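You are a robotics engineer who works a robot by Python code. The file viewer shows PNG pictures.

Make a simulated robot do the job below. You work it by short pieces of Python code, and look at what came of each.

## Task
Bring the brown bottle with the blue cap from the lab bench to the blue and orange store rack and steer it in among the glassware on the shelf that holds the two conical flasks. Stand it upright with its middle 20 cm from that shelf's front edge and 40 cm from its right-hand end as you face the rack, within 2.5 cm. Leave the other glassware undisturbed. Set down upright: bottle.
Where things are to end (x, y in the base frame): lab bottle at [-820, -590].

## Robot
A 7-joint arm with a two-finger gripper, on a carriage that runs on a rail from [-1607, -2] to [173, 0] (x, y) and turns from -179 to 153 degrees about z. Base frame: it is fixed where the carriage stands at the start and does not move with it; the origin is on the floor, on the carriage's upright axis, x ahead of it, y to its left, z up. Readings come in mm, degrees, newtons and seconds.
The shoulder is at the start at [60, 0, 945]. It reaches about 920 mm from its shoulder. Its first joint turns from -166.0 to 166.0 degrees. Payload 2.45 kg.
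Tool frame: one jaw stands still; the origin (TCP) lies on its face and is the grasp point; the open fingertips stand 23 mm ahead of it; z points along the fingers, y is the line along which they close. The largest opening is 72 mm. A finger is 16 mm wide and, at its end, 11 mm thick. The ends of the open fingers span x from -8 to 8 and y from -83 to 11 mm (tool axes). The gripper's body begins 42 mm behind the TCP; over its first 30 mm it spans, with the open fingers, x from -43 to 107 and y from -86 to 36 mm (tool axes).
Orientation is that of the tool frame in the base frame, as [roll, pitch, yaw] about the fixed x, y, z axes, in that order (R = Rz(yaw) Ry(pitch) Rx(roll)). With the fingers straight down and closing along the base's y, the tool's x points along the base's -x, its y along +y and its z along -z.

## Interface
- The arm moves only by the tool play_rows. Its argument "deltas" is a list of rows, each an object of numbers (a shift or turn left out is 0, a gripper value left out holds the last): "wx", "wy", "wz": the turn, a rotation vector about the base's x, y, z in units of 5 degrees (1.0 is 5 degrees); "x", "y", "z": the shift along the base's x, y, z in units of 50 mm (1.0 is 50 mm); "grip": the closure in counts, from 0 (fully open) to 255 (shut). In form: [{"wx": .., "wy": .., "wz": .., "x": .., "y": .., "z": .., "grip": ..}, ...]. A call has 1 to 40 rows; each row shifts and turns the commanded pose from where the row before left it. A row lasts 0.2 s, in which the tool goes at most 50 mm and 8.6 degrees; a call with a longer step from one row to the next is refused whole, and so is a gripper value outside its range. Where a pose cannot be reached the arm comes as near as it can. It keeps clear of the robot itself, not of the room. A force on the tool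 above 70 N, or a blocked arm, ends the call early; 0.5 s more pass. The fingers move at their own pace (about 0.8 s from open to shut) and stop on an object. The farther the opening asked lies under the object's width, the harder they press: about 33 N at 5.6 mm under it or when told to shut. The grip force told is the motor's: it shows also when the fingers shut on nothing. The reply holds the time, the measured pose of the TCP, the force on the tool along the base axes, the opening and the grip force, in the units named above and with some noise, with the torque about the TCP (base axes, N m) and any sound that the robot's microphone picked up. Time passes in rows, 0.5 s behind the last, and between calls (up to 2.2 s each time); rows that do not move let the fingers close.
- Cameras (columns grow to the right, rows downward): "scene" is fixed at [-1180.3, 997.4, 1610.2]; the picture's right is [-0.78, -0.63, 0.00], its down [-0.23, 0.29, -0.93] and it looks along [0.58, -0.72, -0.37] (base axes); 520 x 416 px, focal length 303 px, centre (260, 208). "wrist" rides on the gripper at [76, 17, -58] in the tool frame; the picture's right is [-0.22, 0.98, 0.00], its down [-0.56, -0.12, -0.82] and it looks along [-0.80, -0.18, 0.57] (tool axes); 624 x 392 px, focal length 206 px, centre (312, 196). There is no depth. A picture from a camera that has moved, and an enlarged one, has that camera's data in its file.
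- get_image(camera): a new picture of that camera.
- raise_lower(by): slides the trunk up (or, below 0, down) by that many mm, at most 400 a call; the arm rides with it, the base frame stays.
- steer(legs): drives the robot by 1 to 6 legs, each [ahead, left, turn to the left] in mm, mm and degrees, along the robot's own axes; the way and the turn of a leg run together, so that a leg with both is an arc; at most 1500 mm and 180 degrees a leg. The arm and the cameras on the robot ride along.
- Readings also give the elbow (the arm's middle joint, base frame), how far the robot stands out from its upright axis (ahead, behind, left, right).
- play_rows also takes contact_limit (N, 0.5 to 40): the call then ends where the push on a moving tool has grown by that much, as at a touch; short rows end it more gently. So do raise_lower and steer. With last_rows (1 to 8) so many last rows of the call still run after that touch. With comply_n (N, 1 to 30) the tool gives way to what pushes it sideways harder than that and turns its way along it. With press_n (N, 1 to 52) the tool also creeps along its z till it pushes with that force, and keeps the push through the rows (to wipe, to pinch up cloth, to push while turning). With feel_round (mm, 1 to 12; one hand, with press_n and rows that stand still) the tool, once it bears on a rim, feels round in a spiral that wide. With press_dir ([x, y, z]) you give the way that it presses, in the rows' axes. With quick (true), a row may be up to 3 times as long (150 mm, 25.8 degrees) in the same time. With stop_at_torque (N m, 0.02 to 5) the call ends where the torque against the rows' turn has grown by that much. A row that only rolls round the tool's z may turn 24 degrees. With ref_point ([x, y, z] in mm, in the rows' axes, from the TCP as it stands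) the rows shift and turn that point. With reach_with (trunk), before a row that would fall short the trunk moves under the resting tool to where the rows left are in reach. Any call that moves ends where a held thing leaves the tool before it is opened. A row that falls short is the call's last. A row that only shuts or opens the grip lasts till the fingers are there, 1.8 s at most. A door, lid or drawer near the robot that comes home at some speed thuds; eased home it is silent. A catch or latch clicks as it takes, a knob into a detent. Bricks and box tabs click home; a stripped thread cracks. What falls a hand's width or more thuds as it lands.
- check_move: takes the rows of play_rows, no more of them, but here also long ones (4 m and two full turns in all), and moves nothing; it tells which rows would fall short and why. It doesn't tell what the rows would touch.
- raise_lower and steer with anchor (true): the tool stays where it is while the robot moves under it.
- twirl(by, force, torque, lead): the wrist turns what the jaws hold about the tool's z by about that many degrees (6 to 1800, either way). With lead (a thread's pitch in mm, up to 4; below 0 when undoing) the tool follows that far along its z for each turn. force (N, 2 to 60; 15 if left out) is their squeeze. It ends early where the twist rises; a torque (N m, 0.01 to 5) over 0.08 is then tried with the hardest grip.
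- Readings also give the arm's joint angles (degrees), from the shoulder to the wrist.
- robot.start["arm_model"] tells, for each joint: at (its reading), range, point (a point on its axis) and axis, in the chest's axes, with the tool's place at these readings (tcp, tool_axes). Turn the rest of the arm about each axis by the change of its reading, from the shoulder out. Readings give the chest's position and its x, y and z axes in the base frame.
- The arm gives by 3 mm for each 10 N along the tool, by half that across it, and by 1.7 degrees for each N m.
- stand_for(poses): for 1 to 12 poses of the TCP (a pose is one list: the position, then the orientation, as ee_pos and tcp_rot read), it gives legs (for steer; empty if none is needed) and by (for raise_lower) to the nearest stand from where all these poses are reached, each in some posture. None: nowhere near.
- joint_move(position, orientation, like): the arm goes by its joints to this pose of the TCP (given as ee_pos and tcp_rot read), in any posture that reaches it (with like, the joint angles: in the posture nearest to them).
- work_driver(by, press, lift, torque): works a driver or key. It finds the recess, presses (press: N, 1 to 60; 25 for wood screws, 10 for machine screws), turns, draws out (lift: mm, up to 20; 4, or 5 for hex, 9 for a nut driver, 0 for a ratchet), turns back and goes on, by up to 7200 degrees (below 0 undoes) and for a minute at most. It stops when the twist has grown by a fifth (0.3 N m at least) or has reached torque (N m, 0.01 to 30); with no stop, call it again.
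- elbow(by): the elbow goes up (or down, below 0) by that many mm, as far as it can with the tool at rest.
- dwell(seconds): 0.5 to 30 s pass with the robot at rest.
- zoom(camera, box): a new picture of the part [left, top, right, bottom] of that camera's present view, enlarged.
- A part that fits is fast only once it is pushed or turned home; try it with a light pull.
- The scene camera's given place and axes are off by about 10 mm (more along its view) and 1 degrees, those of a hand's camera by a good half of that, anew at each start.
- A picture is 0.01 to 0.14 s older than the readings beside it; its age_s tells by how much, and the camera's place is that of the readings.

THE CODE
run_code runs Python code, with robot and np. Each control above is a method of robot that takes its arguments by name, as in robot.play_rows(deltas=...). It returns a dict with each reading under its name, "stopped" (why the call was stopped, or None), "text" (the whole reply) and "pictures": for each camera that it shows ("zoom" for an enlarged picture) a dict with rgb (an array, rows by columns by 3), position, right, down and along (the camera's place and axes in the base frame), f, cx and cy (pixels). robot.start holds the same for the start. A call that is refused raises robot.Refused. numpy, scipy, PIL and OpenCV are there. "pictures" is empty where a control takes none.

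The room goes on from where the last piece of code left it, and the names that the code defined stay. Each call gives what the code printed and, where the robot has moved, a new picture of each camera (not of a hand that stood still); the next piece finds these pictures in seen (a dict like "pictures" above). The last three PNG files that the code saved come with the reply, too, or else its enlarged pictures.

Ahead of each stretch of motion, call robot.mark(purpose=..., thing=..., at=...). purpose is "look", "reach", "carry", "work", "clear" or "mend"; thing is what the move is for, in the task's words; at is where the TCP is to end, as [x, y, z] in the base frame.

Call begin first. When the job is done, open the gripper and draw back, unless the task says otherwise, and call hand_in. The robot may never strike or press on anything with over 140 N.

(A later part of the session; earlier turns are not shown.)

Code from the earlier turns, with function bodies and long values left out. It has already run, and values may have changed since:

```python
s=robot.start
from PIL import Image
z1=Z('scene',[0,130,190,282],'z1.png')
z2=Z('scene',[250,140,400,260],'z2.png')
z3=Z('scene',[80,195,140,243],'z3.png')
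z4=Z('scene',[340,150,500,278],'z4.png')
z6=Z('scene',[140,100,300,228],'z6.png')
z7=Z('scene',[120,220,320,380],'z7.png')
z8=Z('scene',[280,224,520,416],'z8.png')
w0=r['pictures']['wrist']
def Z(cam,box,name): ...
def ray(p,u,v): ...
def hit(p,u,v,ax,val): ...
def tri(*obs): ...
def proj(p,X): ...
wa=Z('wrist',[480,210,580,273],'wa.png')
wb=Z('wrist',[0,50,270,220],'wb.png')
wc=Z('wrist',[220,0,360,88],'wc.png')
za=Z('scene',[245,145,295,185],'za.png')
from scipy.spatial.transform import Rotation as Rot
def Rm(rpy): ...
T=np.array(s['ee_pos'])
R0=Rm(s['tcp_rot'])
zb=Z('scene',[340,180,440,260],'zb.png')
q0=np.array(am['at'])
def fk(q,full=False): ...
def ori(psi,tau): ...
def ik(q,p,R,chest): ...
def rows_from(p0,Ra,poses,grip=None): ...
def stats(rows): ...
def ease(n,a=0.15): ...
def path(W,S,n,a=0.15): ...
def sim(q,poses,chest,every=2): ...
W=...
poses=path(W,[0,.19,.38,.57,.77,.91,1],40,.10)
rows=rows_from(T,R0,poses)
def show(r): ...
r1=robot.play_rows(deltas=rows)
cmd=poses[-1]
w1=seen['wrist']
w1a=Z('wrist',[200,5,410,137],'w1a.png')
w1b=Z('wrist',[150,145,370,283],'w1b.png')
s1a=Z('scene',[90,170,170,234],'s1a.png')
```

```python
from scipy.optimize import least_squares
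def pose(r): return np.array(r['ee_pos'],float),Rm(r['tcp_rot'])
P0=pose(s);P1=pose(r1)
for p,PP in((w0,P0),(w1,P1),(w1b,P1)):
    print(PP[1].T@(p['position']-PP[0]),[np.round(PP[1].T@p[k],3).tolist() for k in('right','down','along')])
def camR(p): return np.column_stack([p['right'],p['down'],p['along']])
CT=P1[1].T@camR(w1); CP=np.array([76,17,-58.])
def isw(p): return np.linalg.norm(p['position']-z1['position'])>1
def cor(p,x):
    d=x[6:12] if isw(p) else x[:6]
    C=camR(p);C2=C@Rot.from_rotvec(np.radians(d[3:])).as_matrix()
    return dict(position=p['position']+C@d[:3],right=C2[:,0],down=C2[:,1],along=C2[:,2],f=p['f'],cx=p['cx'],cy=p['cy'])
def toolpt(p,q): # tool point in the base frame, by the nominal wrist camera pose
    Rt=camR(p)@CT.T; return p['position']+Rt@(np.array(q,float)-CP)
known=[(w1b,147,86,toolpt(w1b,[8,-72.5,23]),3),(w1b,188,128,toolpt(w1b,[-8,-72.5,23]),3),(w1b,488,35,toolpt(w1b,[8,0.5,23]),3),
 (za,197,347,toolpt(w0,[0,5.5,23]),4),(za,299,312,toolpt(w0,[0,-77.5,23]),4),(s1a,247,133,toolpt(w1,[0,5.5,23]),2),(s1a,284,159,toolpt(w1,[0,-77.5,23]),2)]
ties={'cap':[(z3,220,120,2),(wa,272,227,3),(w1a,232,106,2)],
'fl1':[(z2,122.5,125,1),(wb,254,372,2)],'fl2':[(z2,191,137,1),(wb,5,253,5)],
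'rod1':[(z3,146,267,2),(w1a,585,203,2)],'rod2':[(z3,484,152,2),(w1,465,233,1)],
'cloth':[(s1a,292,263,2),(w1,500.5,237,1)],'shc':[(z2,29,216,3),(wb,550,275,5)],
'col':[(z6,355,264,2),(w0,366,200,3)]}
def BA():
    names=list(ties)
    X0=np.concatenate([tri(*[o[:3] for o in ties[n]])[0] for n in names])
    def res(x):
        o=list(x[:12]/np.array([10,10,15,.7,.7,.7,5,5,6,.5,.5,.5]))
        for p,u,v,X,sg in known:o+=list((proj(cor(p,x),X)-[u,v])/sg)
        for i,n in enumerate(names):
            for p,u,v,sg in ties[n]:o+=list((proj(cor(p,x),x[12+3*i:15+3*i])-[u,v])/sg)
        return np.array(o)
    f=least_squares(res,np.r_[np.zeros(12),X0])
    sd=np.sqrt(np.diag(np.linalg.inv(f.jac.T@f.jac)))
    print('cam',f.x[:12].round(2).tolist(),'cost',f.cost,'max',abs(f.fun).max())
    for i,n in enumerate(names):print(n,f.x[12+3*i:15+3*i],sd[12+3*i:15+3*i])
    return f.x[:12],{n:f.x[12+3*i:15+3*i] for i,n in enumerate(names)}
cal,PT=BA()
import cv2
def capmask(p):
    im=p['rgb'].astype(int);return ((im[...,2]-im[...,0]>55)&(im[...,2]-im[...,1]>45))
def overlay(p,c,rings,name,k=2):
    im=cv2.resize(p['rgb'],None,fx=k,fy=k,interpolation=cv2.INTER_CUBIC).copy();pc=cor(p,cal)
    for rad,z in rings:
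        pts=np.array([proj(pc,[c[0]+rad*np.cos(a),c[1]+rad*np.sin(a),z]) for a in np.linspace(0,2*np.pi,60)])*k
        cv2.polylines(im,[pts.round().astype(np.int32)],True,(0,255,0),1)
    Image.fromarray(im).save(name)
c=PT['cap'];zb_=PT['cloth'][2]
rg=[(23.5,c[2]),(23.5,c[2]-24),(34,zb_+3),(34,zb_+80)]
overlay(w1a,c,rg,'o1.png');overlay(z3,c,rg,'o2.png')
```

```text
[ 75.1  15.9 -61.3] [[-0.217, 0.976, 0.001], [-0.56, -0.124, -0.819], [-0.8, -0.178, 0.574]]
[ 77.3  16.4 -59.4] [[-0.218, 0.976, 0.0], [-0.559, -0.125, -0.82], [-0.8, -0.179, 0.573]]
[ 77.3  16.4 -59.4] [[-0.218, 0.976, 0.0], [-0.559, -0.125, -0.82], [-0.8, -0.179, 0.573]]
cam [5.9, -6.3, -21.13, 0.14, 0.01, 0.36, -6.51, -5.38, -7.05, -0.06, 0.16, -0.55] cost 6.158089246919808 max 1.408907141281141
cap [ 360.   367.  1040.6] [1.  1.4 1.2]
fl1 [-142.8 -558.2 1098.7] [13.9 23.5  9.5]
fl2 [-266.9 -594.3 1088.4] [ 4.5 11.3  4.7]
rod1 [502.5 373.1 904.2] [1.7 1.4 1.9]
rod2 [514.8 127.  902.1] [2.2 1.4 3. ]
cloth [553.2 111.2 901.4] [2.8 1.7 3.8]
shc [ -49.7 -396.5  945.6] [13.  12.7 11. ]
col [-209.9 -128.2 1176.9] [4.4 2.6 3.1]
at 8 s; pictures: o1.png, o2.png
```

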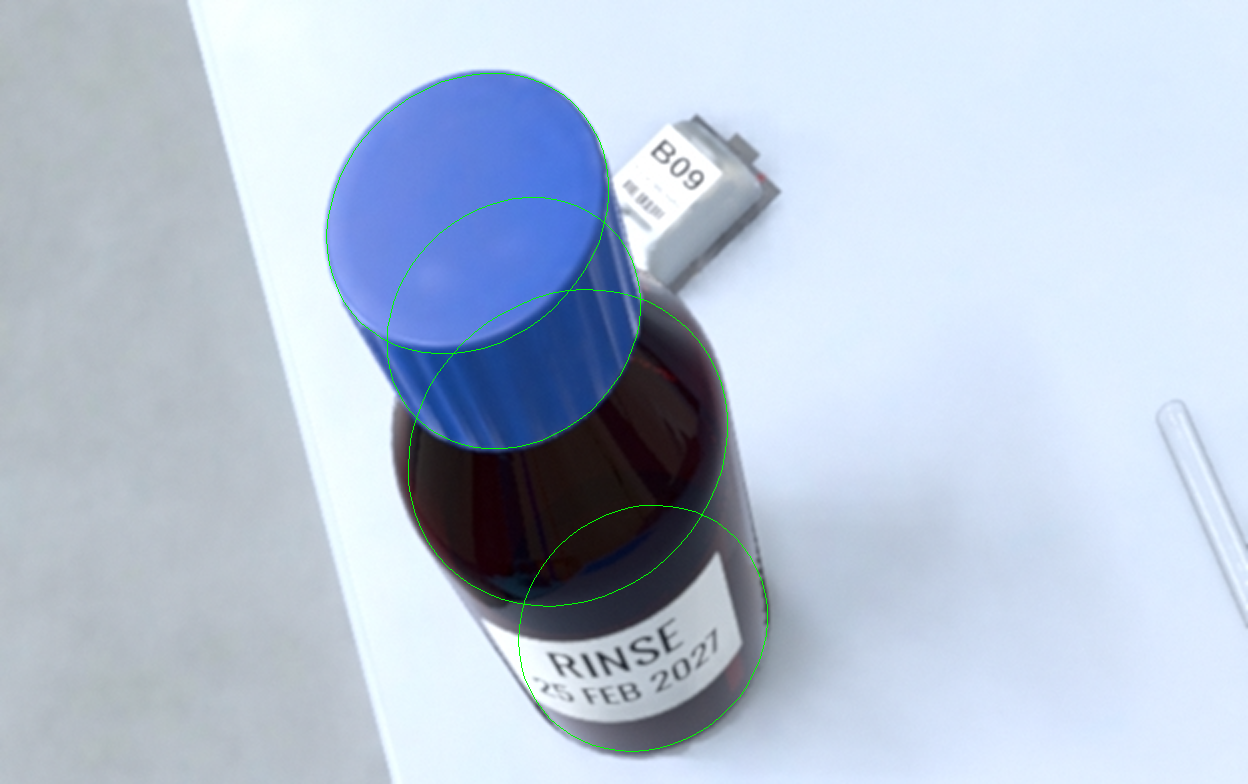

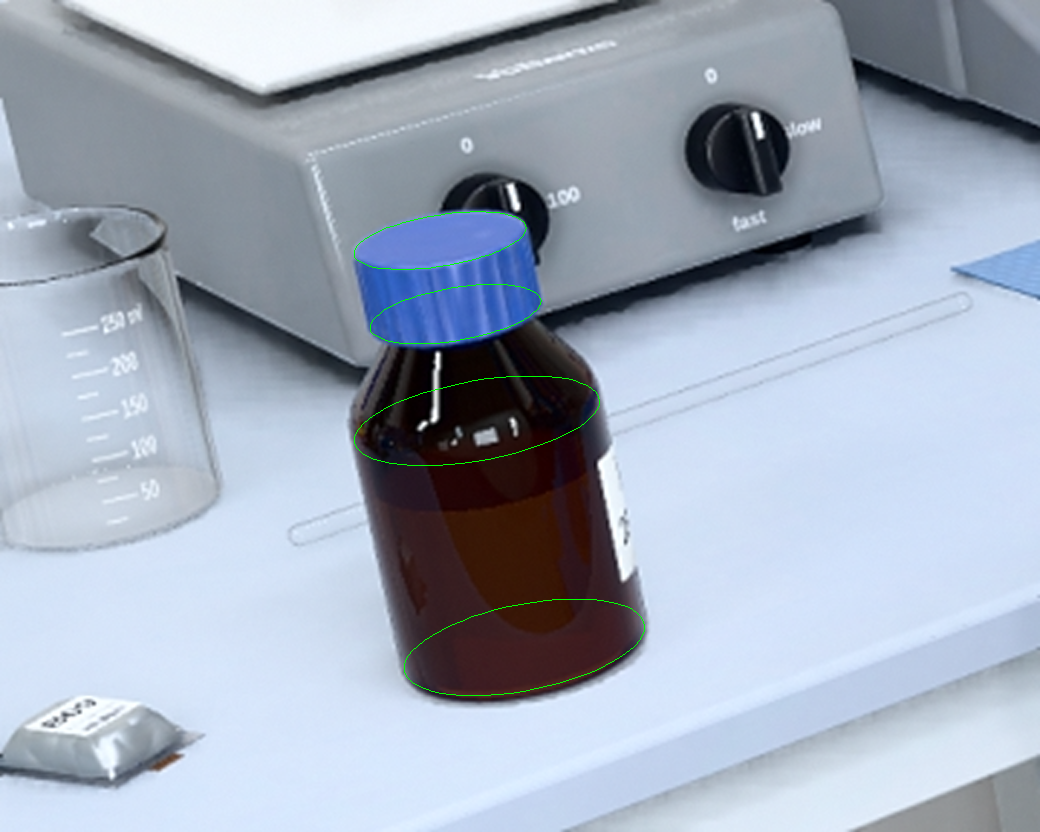

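```python
Rg=ori(80,30);capc=np.array([360,367,1029.])
pg=capc+Rg[:,1]*(23.5+6)
def line(a,b,R,n,e=.3): return [(a+(b-a)*t,R) for t in ease(n,e)]
poses=line(cmd[0],pg,Rg,12,.35)
rows=rows_from(*cmd,poses);print(pg,stats(rows))
robot.mark(purpose='reach',thing='brown bottle with the blue cap',at=pg.tolist())
r2=robot.play_rows(deltas=rows);show(r2);cmd=poses[-1]
w2a=Z('wrist',[160,110,400,261],'w2a.png')
s2a=Z('scene',[75,180,155,244],'s2a.png')
overlay(w2a,c,rg,'o1.png')
```

```text
[ 389.1  361.9 1029. ] (np.float64(22.652220670886607), np.float64(0.0))
{'stopped': None, 'clock': 11.1, 'ee_pos': [388.7, 361.7, 1029.9], 'tcp_rot': [179.9, -60.2, 80.1], 'contact_force': [0.7, 0.0, 0.1], 'torque': [0.0, 0.0, -0.02], 'finger_gap': 72.2, 'grasp_force': 0.1, 'joint angles': [11.7, 18.1, 54.7, 126.2, 93.8, 27.4, 36.9], 'elbow': [209.3, 0.8, 1325.1], "joints allow a turn about the tool's z of": [200.0, -210.0], 'trunk travel left (down, up)': [-428.0, 162.0], 'robot x, y, heading': [-0.8, 0.6, 0.0], 'stands out': [423.0, 1817.0, 399.0, 219.0], 'chest position': [0.4, 0.2, 944.8]}
at 11 s; pictures: scene, wrist, w2a.png, s2a.png, o1.png
```

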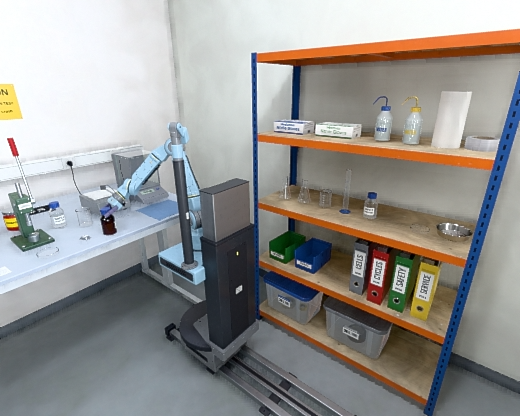

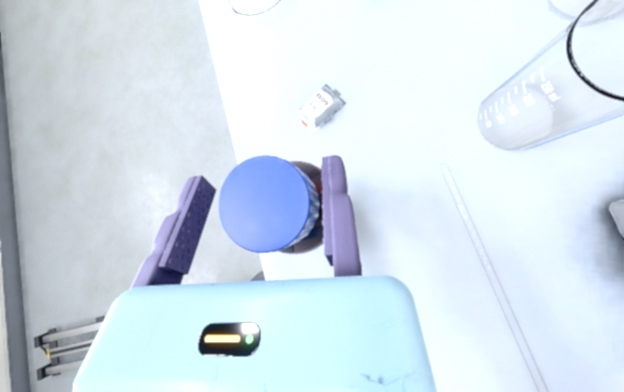

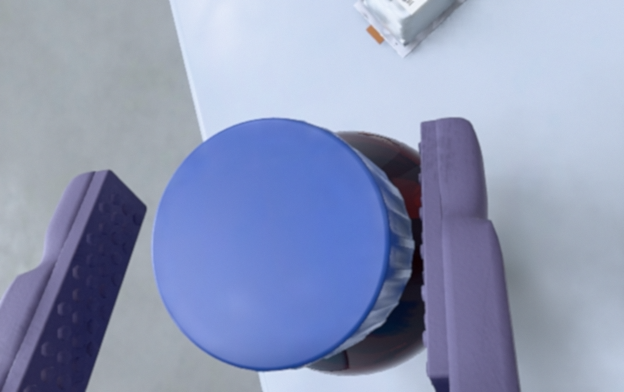

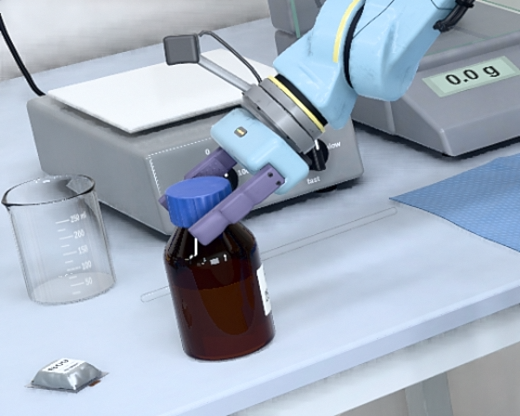

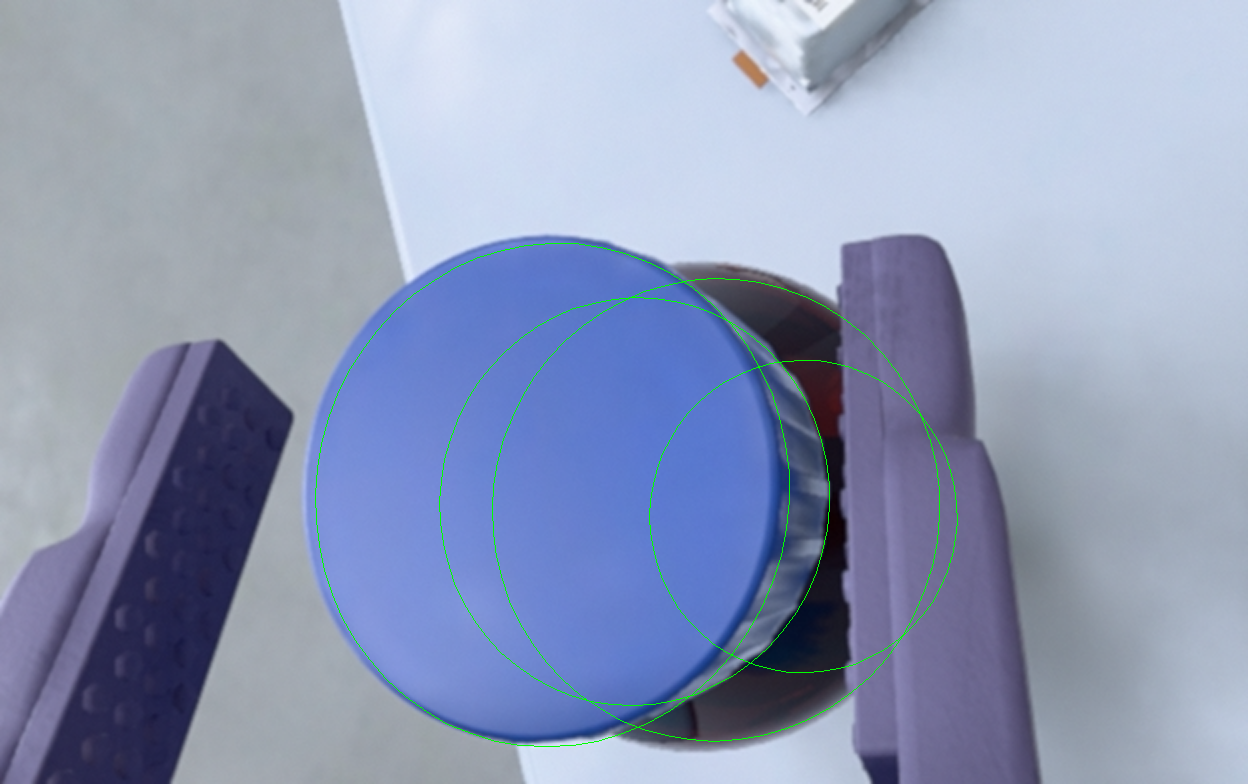

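```python
pg2=capc+Rg[:,1]*23.5
poses=[(cmd[0]+(pg2-cmd[0])*t,Rg) for t in(.55,1,1,1,1,1)]
rows=rows_from(*cmd,poses)
for rw,g in zip(rows,(25,50,70,255,255,255)):rw['grip']=g
robot.mark(purpose='reach',thing='brown bottle with the blue cap',at=pg2.tolist())
r3=robot.play_rows(deltas=rows);show(r3);cmd=poses[-1]
w3a=Z('wrist',[160,110,400,261],'w3a.png')
s3a=Z('scene',[75,180,155,244],'s3a.png')
zc=lambda p:cor(p,cal)
for y in (-380,-390,-400):
    print(y,[hit(zc(z2),29,216,1,y),hit(zc(z2),519,352,1,y),hit(zc(z4),411,356,1,y)],[hit(zc(z2),519,65,1,y)])
print('post feet',hit(zc(z8),322,414,2,0),hit(zc(z7),362,260,2,0), hit(zc(wc),262,130,2,0))
print('shelf things',hit(zc(zb),155,188,2,950),hit(zc(zb),416,262,2,950),hit(zc(zb),27,166,2,950),hit(zc(z4),370,283,2,950))
def bpath(W,S,n,a=.15): return [(p+R[:,1]*23.5,R) for p,R in path(W,S,n,a)]
W1=[[360,367,1029,80,30],[361,364,1075,79,30],[385,280,1118,68,30],[425,50,1125,35,30],[370,-200,1125,-5,30]]
poses1=bpath(W1,[0,.14,.34,.66,1],26,.2)
rows1=rows_from(*cmd,poses1);print(stats(rows1))
qa=sim(np.array(r3['joint angles']),poses1,np.array([0,0,945.]))
dx=-720
W2=[[370+dx,-200,1125,-5,30],[-540,-315,1122,-38,30],[-730,-390,1115,-68,30],[-808,-490,1106,-80,30],[-820,-590,1100,-82,30]]
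poses2=bpath(W2,[0,.3,.58,.8,1],30,.2)
qb=sim(qa,poses2,np.array([dx,0,945.]))
```

```text
{'stopped': None, 'clock': 13.2, 'ee_pos': [383.9, 363.1, 1028.7], 'tcp_rot': [-179.4, -59.9, 79.5], 'contact_force': [0.0, -0.8, 0.7], 'mean force': [0.41, -0.2, -0.1], 'torque': [0.0, 0.04, -0.01], 'finger_gap': 45.6, 'grasp_force': 32.8, 'joint angles': [11.4, 17.5, 54.9, 126.7, 94.2, 27.3, 37.5], 'elbow': [206.4, 3.3, 1324.8], "joints allow a turn about the tool's z of": [200.0, -210.0], 'trunk travel left (down, up)': [-428.0, 162.0], 'robot x, y, heading': [-0.8, 0.6, 0.0], 'stands out': [418.0, 1817.0, 396.0, 219.0], 'chest position': [0.4, 0.2, 944.8]}
-380 [array([ -63.3, -380. ,  953.5]), array([-913.2, -380. ,  953.4]), array([-1177.4,  -380. ,   955.8])] [array([-853.4, -380. , 1336. ])]
-390 [array([ -55.2, -390. ,  948.7]), array([-911.1, -390. ,  948.6]), array([-1177.3,  -390. ,   951. ])] [array([-850.9, -390. , 1334. ])]
-400 [array([ -47. , -400. ,  943.9]), array([-909.1, -400. ,  943.8]), array([-1177.2,  -400. ,   946.2])] [array([-848.5, -400. , 1331.9])]
post feet [-1202.6  -402.4     0. ] [ -49.5 -395.9    0. ] [ -49.3 -393.     0. ]
shelf things [-692. -600.  950.] [-957.1 -575.   950. ] [-557. -574.  950.] [-1102.6  -595.1   950. ]
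(np.float64(38.22847156874612), np.float64(5.676505211205736))
1 [ 383.  364. 1035.] [ 12.  17.  55. 126.  93.  27.  39.] e0.000 elb [ 202.    3. 1327.] wr [ 356.  209. 1126.] H ymin 259 xmax 430 zmin 1019 zmax 1176
3 [ 383.  365. 1054.] [ 13.  15.  56. 125.  86.  28.  47.] e0.000 elb [ 187.    3. 1332.] wr [ 355.  210. 1145.] H ymin 260 xmax 430 zmin 1038 zmax 1194
5 [ 385.  354. 1082.] [ 17.  10.  56. 123.  78.  32.  57.] e0.000 elb [ 154.    5. 1342.] wr [ 354.  200. 1173.] H ymin 249 xmax 433 zmin 1066 zmax 1222
7 [ 395.  317. 1105.] [ 23.   2.  54. 124.  73.  41.  60.] e0.000 elb [ 107.   14. 1350.] wr [ 351.  166. 1196.] H ymin 211 xmax 443 zmin 1089 zmax 1245
9 [ 409.  261. 1120.] [ 29.  -5.  48. 126.  71.  49.  61.] e0.000 elb [  66.   29. 1352.] wr [ 347.  117. 1211.] H ymin 154 xmax 457 zmin 1104 zmax 1260
11 [ 424.  193. 1126.] [ 34.  -9.  41. 128.  69.  55.  60.] e0.000 elb [  43.   42. 1350.] wr [ 341.   60. 1217.] H ymin 88 xmax 472 zmin 1110 zmax 1266
13 [ 436.  119. 1127.] [ 39. -12.  34. 130.  67.  57.  59.] e0.000 elb [  34.   48. 1349.] wr [ 330.    3. 1218.] H ymin 19 xmax 481 zmin 1111 zmax 1267
15 [ 439.   43. 1125.] [ 44. -13.  27. 132.  66.  57.  58.] e0.000 elb [  33.   50. 1349.] wr [ 313.  -51. 1216.] H ymin -48 xmax 480 zmin 1109 zmax 1265
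17 [ 431.  -32. 1124.] [ 49. -13.  21. 133.  66.  57.  59.] e0.000 elb [  33.   52. 1348.] wr [ 289. -100. 1215.] H ymin -111 xmax 466 zmin 1108 zmax 1264
19 [ 412. -104. 1124.] [ 54. -13.  15. 134.  65.  56.  59.] e0.000 elb [  35.   52. 1349.] wr [ 260. -143. 1215.] H ymin -167 xmax 440 zmin 1108 zmax 1264
21 [ 389. -170. 1124.] [ 59. -12.  10. 133.  65.  54.  60.] e0.000 elb [  40.   47. 1349.] wr [ 232. -180. 1215.] H ymin -217 xmax 410 zmin 1108 zmax 1265
23 [ 373. -210. 1125.] [ 62. -11.   8. 132.  66.  52.  61.] e0.000 elb [  44.   40. 1350.] wr [ 216. -202. 1216.] H ymin -256 xmax 397 zmin 1109 zmax 1265
25 [ 368. -223. 1125.] [ 62. -11.   7. 132.  66.  51.  61.] e0.000 elb [  46.   37. 1351.] wr [ 211. -210. 1216.] H ymin -270 xmax 395 zmin 1109 zmax 1265
1 [-361. -229. 1125.] [ 63. -11.   6. 132.  65.  51.  61.] e0.000 elb [-676.   40. 1350.] wr [-517. -212. 1216.] H ymin -276 xmax -332 zmin 1109 zmax 1265
3 [-388. -247. 1125.] [ 66. -13.   3. 134.  65.  51.  61.] e0.000 elb [-679.   47. 1349.] wr [-542. -217. 1215.] H ymin -294 xmax -353 zmin 1108 zmax 1265
5 [-433. -275. 1124.] [ 69. -14.  -1. 135.  63.  52.  61.] e0.000 elb [-682.   56. 1348.] wr [-582. -225. 1215.] H ymin -323 xmax -388 zmin 1108 zmax 1264
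7 [-489. -306. 1123.] [ 74. -14.  -7. 135.  62.  51.  62.] e0.000 elb [-682.   60. 1348.] wr [-629. -233. 1214.] H ymin -354 xmax -433 zmin 1107 zmax 1263
9 [-548. -331. 1122.] [ 78. -14. -12. 135.  61.  51.  62.] e0.000 elb [-681.   61. 1348.] wr [-674. -237. 1213.] H ymin -378 xmax -482 zmin 1106 zmax 1262
11 [-611. -351. 1121.] [ 83. -14. -17. 134.  60.  50.  62.] e0.000 elb [-679.   57. 1348.] wr [-719. -236. 1212.] H ymin -394 xmax -537 zmin 1104 zmax 1261
13 [-673. -368. 1119.] [ 87. -12. -22. 133.  61.  49.  61.] e0.000 elb [-677.   46. 1350.] wr [-760. -237. 1210.] H ymin -407 xmax -593 zmin 1103 zmax 1259
15 [-729. -387. 1116.] [ 90.  -8. -26. 130.  64.  48.  60.] e0.000 elb [-677.   22. 1352.] wr [-797. -245. 1207.] H ymin -422 xmax -646 zmin 1100 zmax 1257
17 [-775. -415. 1113.] [ 92.  -3. -29. 126.  67.  48.  59.] e0.000 elb [-679.  -14. 1352.] wr [-825. -266. 1204.] H ymin -445 xmax -690 zmin 1097 zmax 1253
19 [-808. -450. 1110.] [ 93.   3. -30. 121.  71.  47.  60.] e0.000 elb [-682.  -56. 1348.] wr [-845. -297. 1201.] H ymin -477 xmax -723 zmin 1093 zmax 1250
21 [-830. -490. 1106.] [ 93.   9. -31. 115.  74.  46.  62.] e0.000 elb [-685.  -98. 1340.] wr [-858. -335. 1197.] H ymin -515 xmax -744 zmin 1090 zmax 1246
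23 [-840. -531. 1103.] [ 93.  15. -30. 108.  76.  46.  65.] e0.000 elb [-687. -136. 1328.] wr [-863. -376. 1194.] H ymin -555 xmax -755 zmin 1087 zmax 1244
25 [-843. -566. 1101.] [ 93.  19. -30. 102.  76.  46.  68.] e0.000 elb [-688. -165. 1317.] wr [-865. -410. 1192.] H ymin -589 xmax -758 zmin 1085 zmax 1242
27 [-843. -586. 1100.] [ 93.  22. -30.  99.  76.  46.  70.] e0.000 elb [-689. -182. 1308.] wr [-865. -431. 1191.] H ymin -610 xmax -758 zmin 1084 zmax 1241
29 [-843. -593. 1100.] [ 93.  23. -30.  98.  76.  46.  71.] e0.000 elb [-689. -188. 1306.] wr [-865. -438. 1191.] H ymin -616 xmax -758 zmin 1084 zmax 1240
at 13 s; pictures: scene, wrist, w3a.png, s3a.png
```

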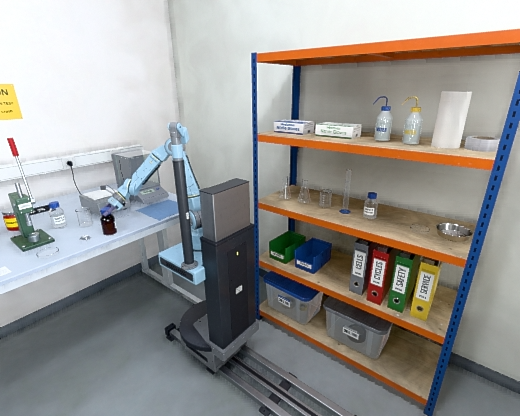

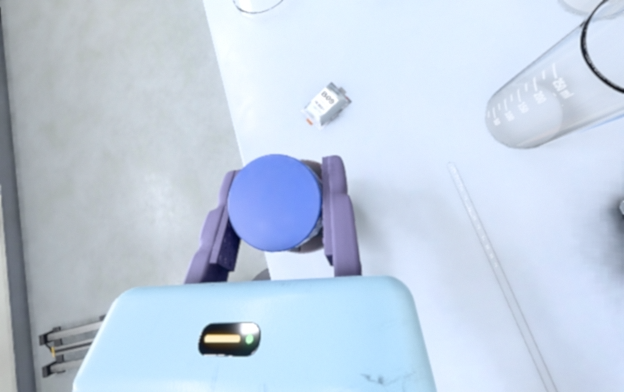

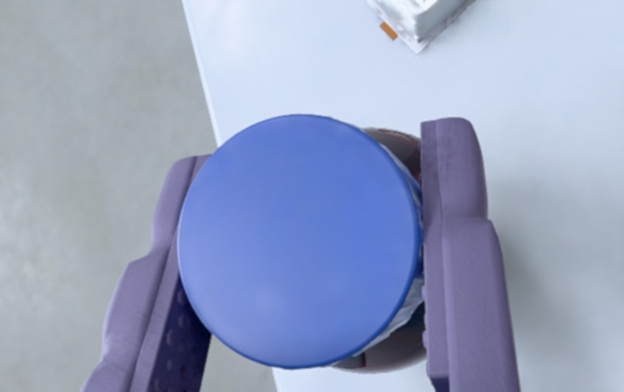

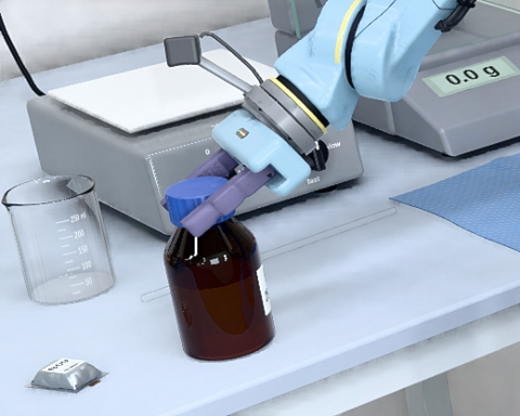

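```python
print(robot.check_move(deltas=rows1)['text'])
robot.mark(purpose='carry',thing='brown bottle with the blue cap',at=poses1[-1][0].tolist())
r4=robot.play_rows(deltas=rows1);show(r4);cmd=poses1[-1]
w4a=Z('wrist',[160,110,400,261],'w4a.png')
```

```text
every row is in reach
{'stopped': None, 'clock': 18.8, 'ee_pos': [368.8, -224.1, 1128.3], 'tcp_rot': [179.4, -59.9, -4.6], 'contact_force': [-0.3, 0.2, -4.0], 'torque': [-0.1, 0.06, -0.01], 'finger_gap': 45.6, 'grasp_force': 32.6, 'joint angles': [60.3, -10.9, 5.3, 131.6, 65.3, 50.3, 62.3], 'elbow': [44.4, 35.5, 1348.5], "joints allow a turn about the tool's z of": [110.0, -240.0], 'trunk travel left (down, up)': [-428.0, 162.0], 'robot x, y, heading': [-0.8, 0.6, 0.0], 'stands out': [398.0, 1817.0, 219.0, 269.0], 'chest position': [0.5, 0.1, 945.0]}
at 19 s; pictures: scene, wrist, w4a.png
```

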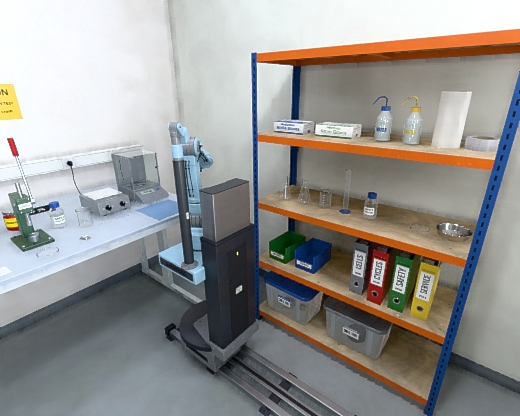

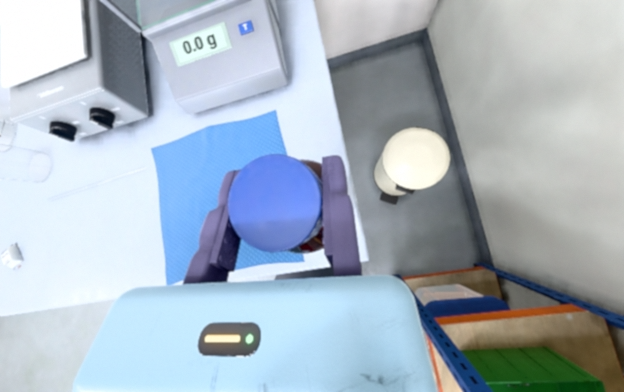

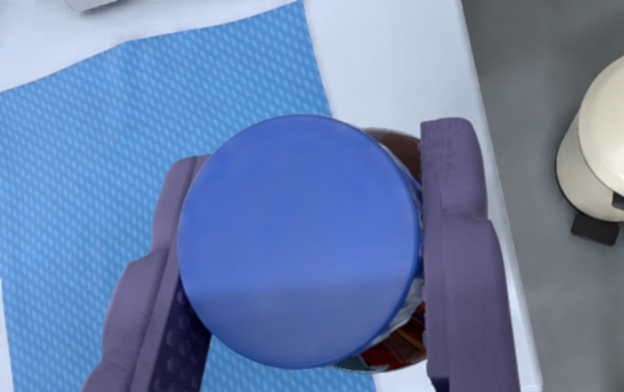

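```python
robot.mark(purpose='carry',thing='brown bottle with the blue cap',at=[cmd[0][0]-680,cmd[0][1],cmd[0][2]])
r5=robot.steer(legs=[[-680,0,0]]);show(r5)
```

```text
{'stopped': None, 'clock': 22.8, 'ee_pos': [-324.1, -229.7, 1127.0], 'tcp_rot': [179.6, -59.9, -5.6], 'contact_force': [-0.5, 0.6, -4.0], 'torque': [-0.06, 0.0, 0.0], 'finger_gap': 45.6, 'grasp_force': 32.7, 'joint angles': [60.3, -10.9, 5.3, 131.6, 65.3, 50.4, 62.2], 'elbow': [-647.4, 34.1, 1350.3], 'trunk travel left (down, up)': [-427.0, 163.0], 'robot x, y, heading': [-684.8, -3.9, -1.2], 'stands out': [1074.0, 1130.0, 219.0, 269.0], 'chest position': [-689.4, -0.0, 944.2]}
at 23 s; pictures: scene, wrist
```

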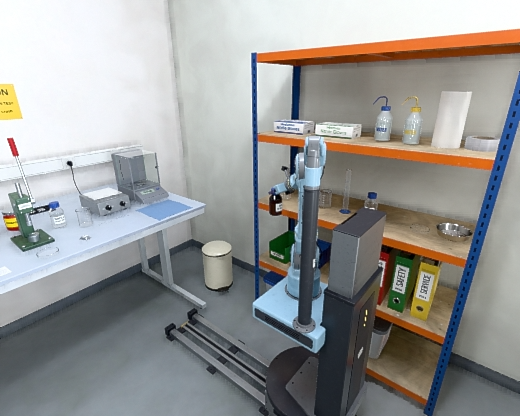

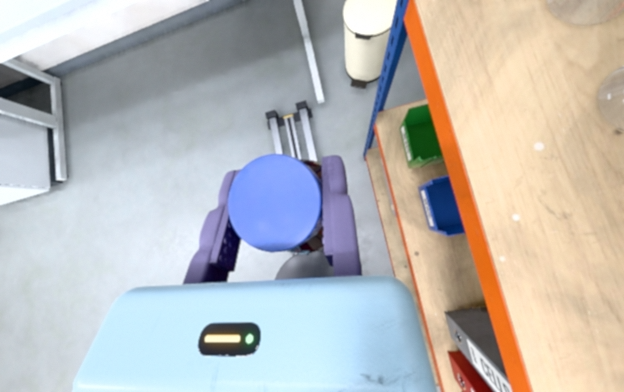

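```python
w5=seen['wrist']
w5a=Z('wrist',[400,100,624,241],'w5a.png')
s5a=Z('scene',[245,165,320,225],'s5a.png')
ties['spot']=[(wb,247,40,1.5),(w5,539,146.5,.7)]
ties['knot']=[(wb,150,59,1.5),(w5,618,131.5,1)]
cal,PT=BA()
zs=PT['spot'][2]
print([hit(zc(w5),u,v,2,zs) for u,v in((417,10),(474,200),(531,390))])
```

```text
cam [6.19, -5.83, -21.39, 0.15, -0.0, 0.35, -6.49, -5.46, -7.14, -0.07, 0.14, -0.6] cost 6.659200620398661 max 1.4258538110369607
cap [ 359.9  367.2 1040.4] [0.9 1.4 1.2]
fl1 [-142.3 -559.  1098.7] [13.6 23.1  9.5]
fl2 [-266.9 -594.4 1088.7] [ 4.5 11.3  4.6]
rod1 [502.3 373.3 904.1] [1.5 1.3 1.8]
rod2 [514.9 127.1 902. ] [2.2 1.4 3. ]
cloth [553.3 111.4 901.4] [2.8 1.7 3.8]
shc [ -49.5 -396.9  945.6] [12.9 12.6 11. ]
col [-210.  -128.2 1176.9] [4.4 2.6 3.1]
spot [-304.3 -457.7  968.6] [ 1.5  9.5 10.7]
knot [-307.4 -531.6  966.3] [ 2.1 15.9 13.9]
[array([-101.3, -379.6,  968.6]), array([-348.2, -381.1,  968.6]), array([-547.9, -382.3,  968.6])]
at 23 s; pictures: w5a.png, s5a.png
```

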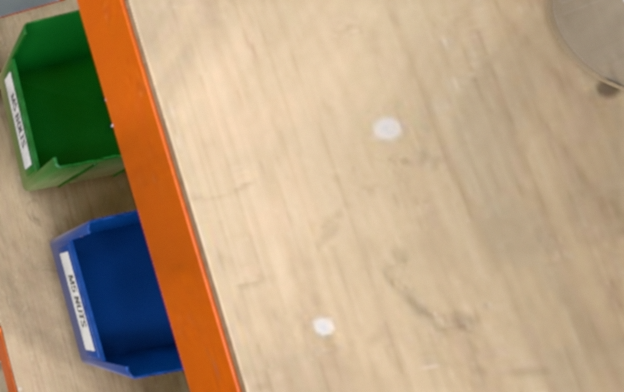

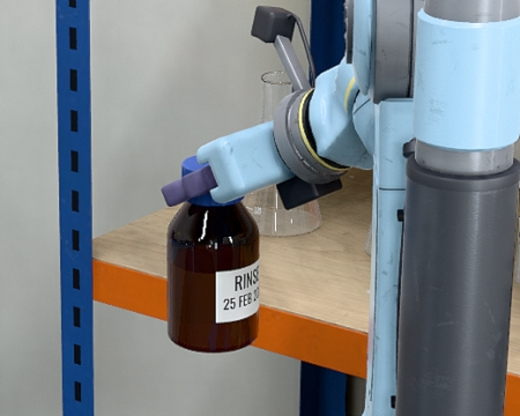

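```python
print(r5['chest axes'])
ax=np.array(r5['chest axes']);hd=np.degrees(np.arctan2(ax[0,1],ax[0,0]));print(hd)
hd=float(np.clip(hd,-1.2,-0.8))
Rh=Rm([0,0,hd]);cmd=(Rh@cmd[0]+np.array([-689.4,0,0]),Rh@cmd[1])
b0=cmd[0]-cmd[1][:,1]*23.5;print(cmd[0],b0)
W2=[[*b0,-5+hd,30],[-525,-318,1124,-39,30],[-725,-395,1120,-68,30],[-807,-492,1113,-80,30],[-820,-591,1106,-82,30]]
poses2=bpath(W2,[0,.3,.58,.8,1],30,.2)
rows2=rows_from(*cmd,poses2);print(stats(rows2))
t=robot.check_move(deltas=rows2)['text'];print(t)
if t.startswith('every'):
    robot.mark(purpose='carry',thing='brown bottle with the blue cap',at=poses2[-1][0].tolist())
    r6=robot.play_rows(deltas=rows2);show(r6);cmd=poses2[-1]
    s6a=Z('scene',[345,160,485,272],'s6a.png')
```

```text
[[0.9999, -0.0166, 0.0], [0.0166, 0.9999, 0.0], [0.0, 0.0, 1.0]]
-0.9511176860393985
[-325.2 -229.5 1125. ] [-322.8 -206.1 1125. ]
(np.float64(34.42602160200239), np.float64(4.701930014082447))
every row is in reach
{'stopped': None, 'clock': 29.5, 'ee_pos': [-842.6, -596.7, 1107.7], 'tcp_rot': [-180.0, -60.0, -81.9], 'contact_force': [0.8, -0.2, -4.3], 'torque': [-0.02, 0.1, 0.02], 'finger_gap': 45.6, 'grasp_force': 32.9, 'joint angles': [92.1, 25.6, -35.5, 93.7, 73.0, 52.5, 70.9], 'elbow': [-661.8, -201.3, 1294.6], "joints allow a turn about the tool's z of": [100.0, -250.0], 'trunk travel left (down, up)': [-427.0, 163.0], 'robot x, y, heading': [-685.1, -3.9, -1.2], 'stands out': [1074.0, 1130.0, 219.0, 623.0], 'chest position': [-689.9, -0.2, 944.3]}
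at 29 s; pictures: scene, wrist, s6a.png
```

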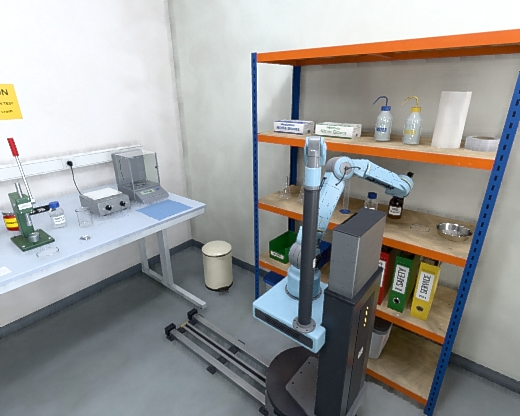

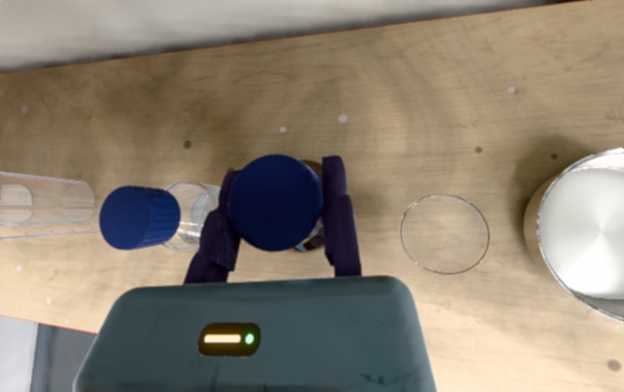

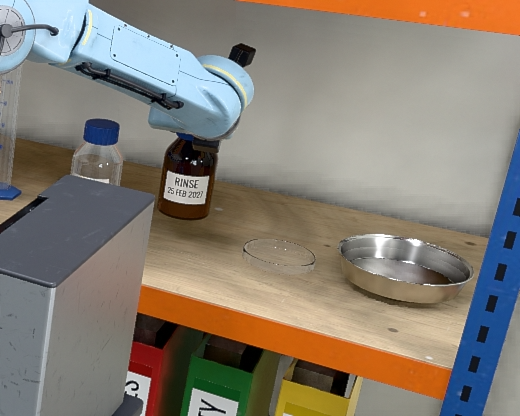

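```python
w6=seen['wrist']
ties['sp2']=[(zb,332,189,1.5),(w6,342.5,118.5,.7)]
ties['sp3']=[(zb,252,174,1.5),(w6,283,129.5,.7)]
ties['kn2']=[(zb,485,240,1.5),(w6,478.5,149.5,.7)]
ties['kn3']=[(zb,113,148,1.5),(w6,187.5,144.5,.7)]
ties['kn4']=[(s6a,391,329,1.5),(w6,614,366,1)]
ties['capB']=[(zb,169,69,2),(w6,126,217.5,1.5)]
ties['petri']=[(zb,416,250,2),(w6,444,233.5,1.5)]
cal,PT=BA()
zs=np.mean([PT[k][2] for k in('sp2','sp3','kn2','kn3','kn4')]);print('shelf z',zs)
print('front',[hit(zc(w6),u,v,2,zs) for u,v in((2,315),(95,333))],[hit(zc(w5),u,v,2,zs) for u,v in((417,10),(531,390))],[hit(zc(s6a),u,v,2,zs) for u,v in((142,285),(450,369))])
print('back',[hit(zc(w6),u,v,2,zs) for u,v in((2,73),(550,4))])
p6,R6=pose(r6);print('bottle',p6-R6[:,1]*23)
s6b=Z('scene',[440,205,500,275],'s6b.png')
im=s6b['rgb'].copy()
for X in([-1220,-390,zs],[-1180,-390,zs],[-1220,-790,zs],[-1200,-790,zs]):
    u=proj(zc(s6b),X);cv2.circle(im,tuple(int(round(a)) for a in u),3,(0,255,0),1);print(X,u)
Image.fromarray(im).save('s6b.png')
```

```text
cam [5.15, -8.0, -23.1, 0.05, 0.04, 0.43, -6.46, -5.2, -7.39, 0.02, 0.14, -0.52] cost 7.862058752122332 max 1.5397308422547387
cap [ 360.2  367.3 1040.7] [0.8 1.3 1.1]
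fl1 [-139.5 -565.1 1095.5] [11.9 19.3  7.9]
fl2 [-267.2 -596.2 1086.9] [4.2 9.3 3.7]
rod1 [502.8 373.5 904.3] [1.4 1.3 1.7]
rod2 [515.1 126.9 901.6] [2.1 1.3 2.7]
cloth [553.6 111.1 901. ] [2.7 1.6 3.5]
shc [ -49.4 -397.5  944.1] [12.9 12.6 11. ]
col [-210.3 -128.2 1176.8] [4.4 2.6 3.1]
spot [-304.  -461.9  963.7] [ 1.6  9.3 10.5]
knot [-307.  -538.4  960.3] [ 2.1 15.9 13.8]
sp2 [-844.3 -712.4  949.1] [1.  1.8 2.8]
sp3 [-764.1 -700.2  950.2] [1.3 1.8 2.7]
kn2 [-1000.4  -668.5   949.2] [1.3 1.2 2.1]
kn3 [-614.4 -682.7  949.5] [1.9 1.8 2.3]
kn4 [-1110.8  -452.9   951.1] [1.6 1.5 1.8]
capB [-697.6 -580.7 1089.6] [1.9 1.2 1.8]
petri [-957.7 -571.5  962.7] [1.4 1.6 2.4]
shelf z 949.8032345971476
front [array([-277.8, -392.9,  949.8]), array([-480.1, -392.4,  949.8])] [array([ -84.4, -390. ,  949.8]), array([-563.3, -391.8,  949.8])] [array([-836.8, -387.6,  949.8]), array([-1178. ,  -390.7,   949.8])]
back [array([-185.7, -834.1,  949.8]), array([-1074.3,  -835.4,   949.8])]
bottle [-819.8 -593.5 1107.7]
[-1220, -390, np.float64(949.8032345971476)] [308.7 343.2]
[-1180, -390, np.float64(949.8032345971476)] [240.7 324.4]
[-1220, -790, np.float64(949.8032345971476)] [357.8 145. ]
[-1200, -790, np.float64(949.8032345971476)] [329.5 138.7]
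at 30 s; pictures: s6b.png
```

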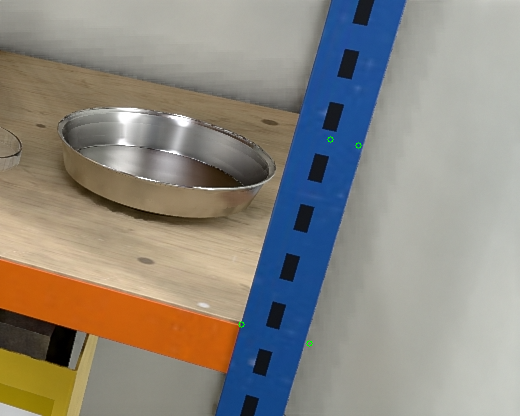

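```python
steps=[4,4.8,4.8,4.5,3.5,2.4,1.5]+[1]*9
rows=[dict(z=-d/50,y=(0.5/50 if i<4 else 0)) for i,d in enumerate(steps)]
robot.mark(purpose='carry',thing='brown bottle with the blue cap',at=[-843,-594,1079])
r7=robot.play_rows(deltas=rows,contact_limit=3.5);show(r7)
s7a=Z('scene',[360,180,440,244],'s7a.png')
```

```text
{'stopped': "stopped in row 14: the force on the tool changed by as much as was asked; the commanded pose now lies on the row's line, as far along as the tool got", 'clock': 32.8, 'ee_pos': [-842.2, -593.0, 1077.8], 'tcp_rot': [-180.0, -60.0, -81.9], 'contact_force': [-0.1, -0.4, -3.0], 'torque': [-0.04, 0.07, 0.01], 'finger_gap': 45.6, 'grasp_force': 32.5, 'joint angles': [92.8, 26.8, -34.4, 97.2, 78.3, 51.9, 64.5], 'elbow': [-664.1, -209.2, 1292.2], "joints allow a turn about the tool's z of": [110.0, -240.0], 'trunk travel left (down, up)': [-428.0, 162.0], 'robot x, y, heading': [-685.1, -3.9, -1.2], 'stands out': [1074.0, 1130.0, 218.0, 620.0], 'chest position': [-689.9, -0.2, 944.3], 'stopped in row 14': "the force on the tool changed by as much as was asked; the commanded pose now lies on the row's line, as far along as the tool got"}
at 33 s; pictures: scene, wrist, s7a.png
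```

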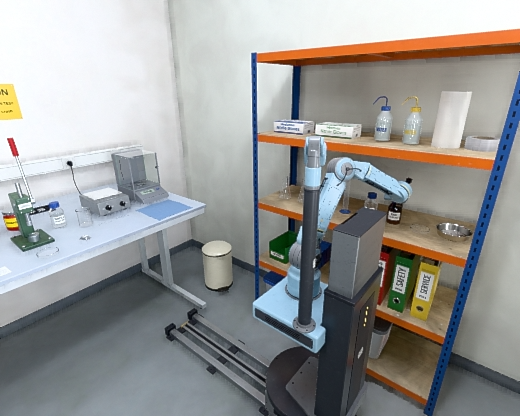

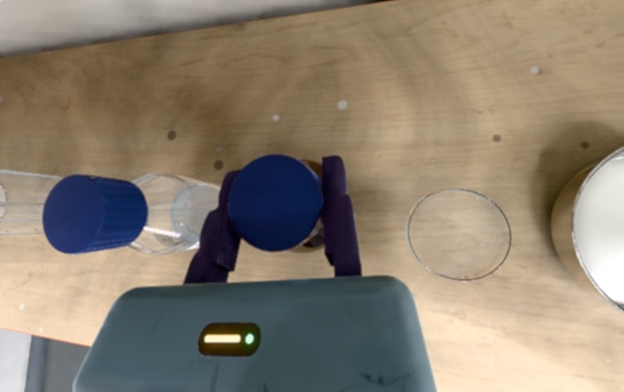

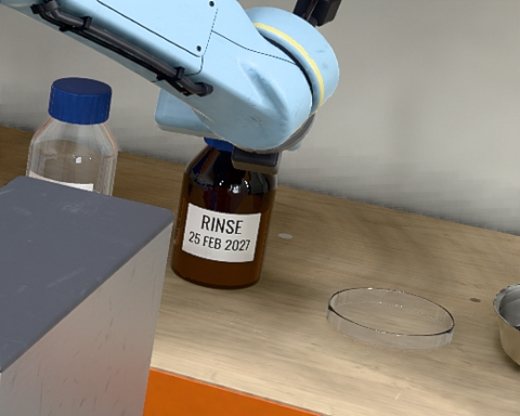

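```python
Rp=cmd[1];p7=np.array(r7['ee_pos'])
rows=[dict(z=-0.6/50),dict(z=0),dict(grip=60),dict(grip=30)]
pa=p7+[0,0,-.6];pb=pa+Rp[:,1]*8
rows+=rows_from(pa,Rp,[(pa+Rp[:,1]*4,Rp),(pb,Rp)],grip=0)
pc=pb-Rp[:,2]*55
W3=[[*pb,-82,30],[*pc,-82,30],[-838,-460,1124,-79,30],[-765,-372,1130,-68,30]]
poses3=path(W3,[0,.23,.58,1],16,.3)
rows+=rows_from(pb,Rp,poses3,grip=0)
for p,R in poses3[:9]: print(R.T@(np.array([-819.5,-590,1078])-p))
t=robot.check_move(deltas=rows)['text'];print(t)
if t.startswith('every'):
    robot.mark(purpose='clear',thing='brown bottle with the blue cap',at=poses3[-1][0].tolist())
    r8=robot.play_rows(deltas=rows);show(r8)
    s8a=Z('scene',[340,180,440,260],'s8a.png')
    s8b=Z('scene',[250,140,400,260],'s8b.png')
    s8c=Z('scene',[0,130,190,282],'s8c.png')
```

```text
[  0.6 -31.    2. ]
[  0.2 -31.4   8.6]
[ -0.3 -31.9  19.6]
[ -0.5 -32.1  35.1]
[  0.9 -30.8  55.3]
[  5.  -26.7  77.3]
[ 11.4 -19.1  99.1]
[ 18.9  -7.5 119.8]
[ 26.5   8.5 138.4]
every row is in reach
{'stopped': None, 'clock': 38.1, 'ee_pos': [-763.8, -372.3, 1131.3], 'tcp_rot': [179.4, -59.8, -67.5], 'contact_force': [0.9, -0.1, 0.7], 'torque': [-0.02, 0.02, 0.01], 'finger_gap': 71.4, 'grasp_force': 0.1, 'joint angles': [89.5, -7.2, -36.3, 126.1, 55.6, 55.6, 59.9], 'elbow': [-652.1, 22.2, 1355.3], "joints allow a turn about the tool's z of": [110.0, -270.0], 'trunk travel left (down, up)': [-428.0, 162.0], 'robot x, y, heading': [-685.2, -3.9, -1.2], 'stands out': [1074.0, 1130.0, 219.0, 400.0], 'chest position': [-689.8, 0.1, 944.3]}
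at 38 s; pictures: scene, wrist, s8a.png, s8b.png, s8c.png
```

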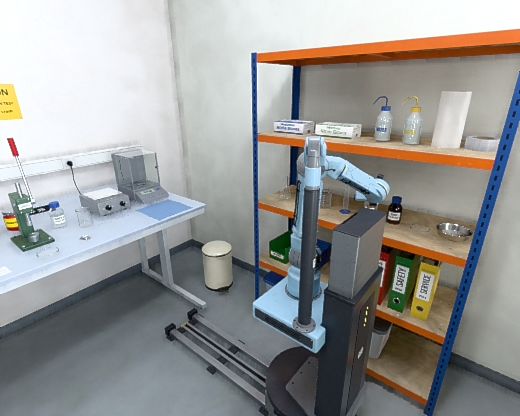

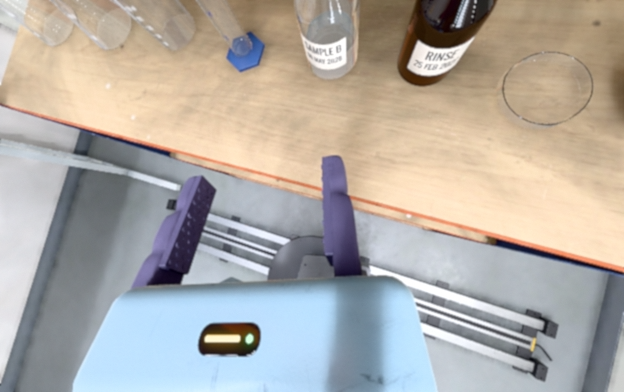

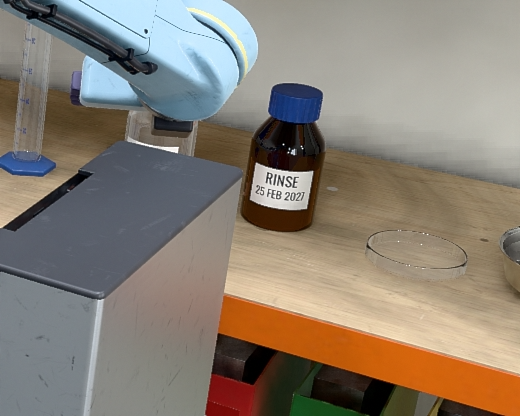

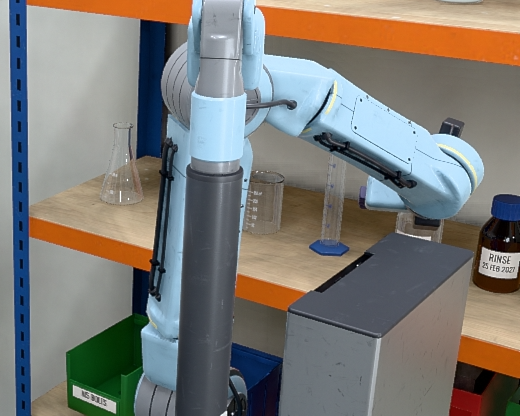

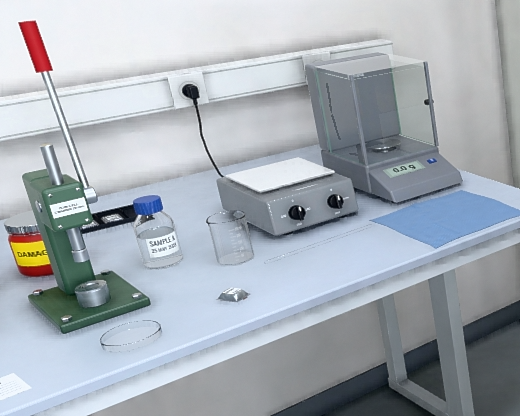

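```python
w8=seen['wrist']
print('cap by scene',hit(zc(s8a),297,90,2,950+140))
print('front edge',[hit(zc(w8),u,v,2,950) for u,v in((80,129),(620,270))])
print('sample B base',hit(zc(w8),331,52,2,950))
overlay(w8,[-820,-590],[(35,953),(35,1030)],'o1.png')
overlay(s8a,[-820,-590],[(35,953),(23.5,1090)],'o2.png')
```

```text
cap by scene [-820.2 -595.8 1090. ]
front edge [array([-269.7, -384.3,  950. ]), array([-1072.4,  -389.7,   950. ])]
sample B base [-691.6 -589.8  950. ]
at 38 s; pictures: o1.png, o2.png
```

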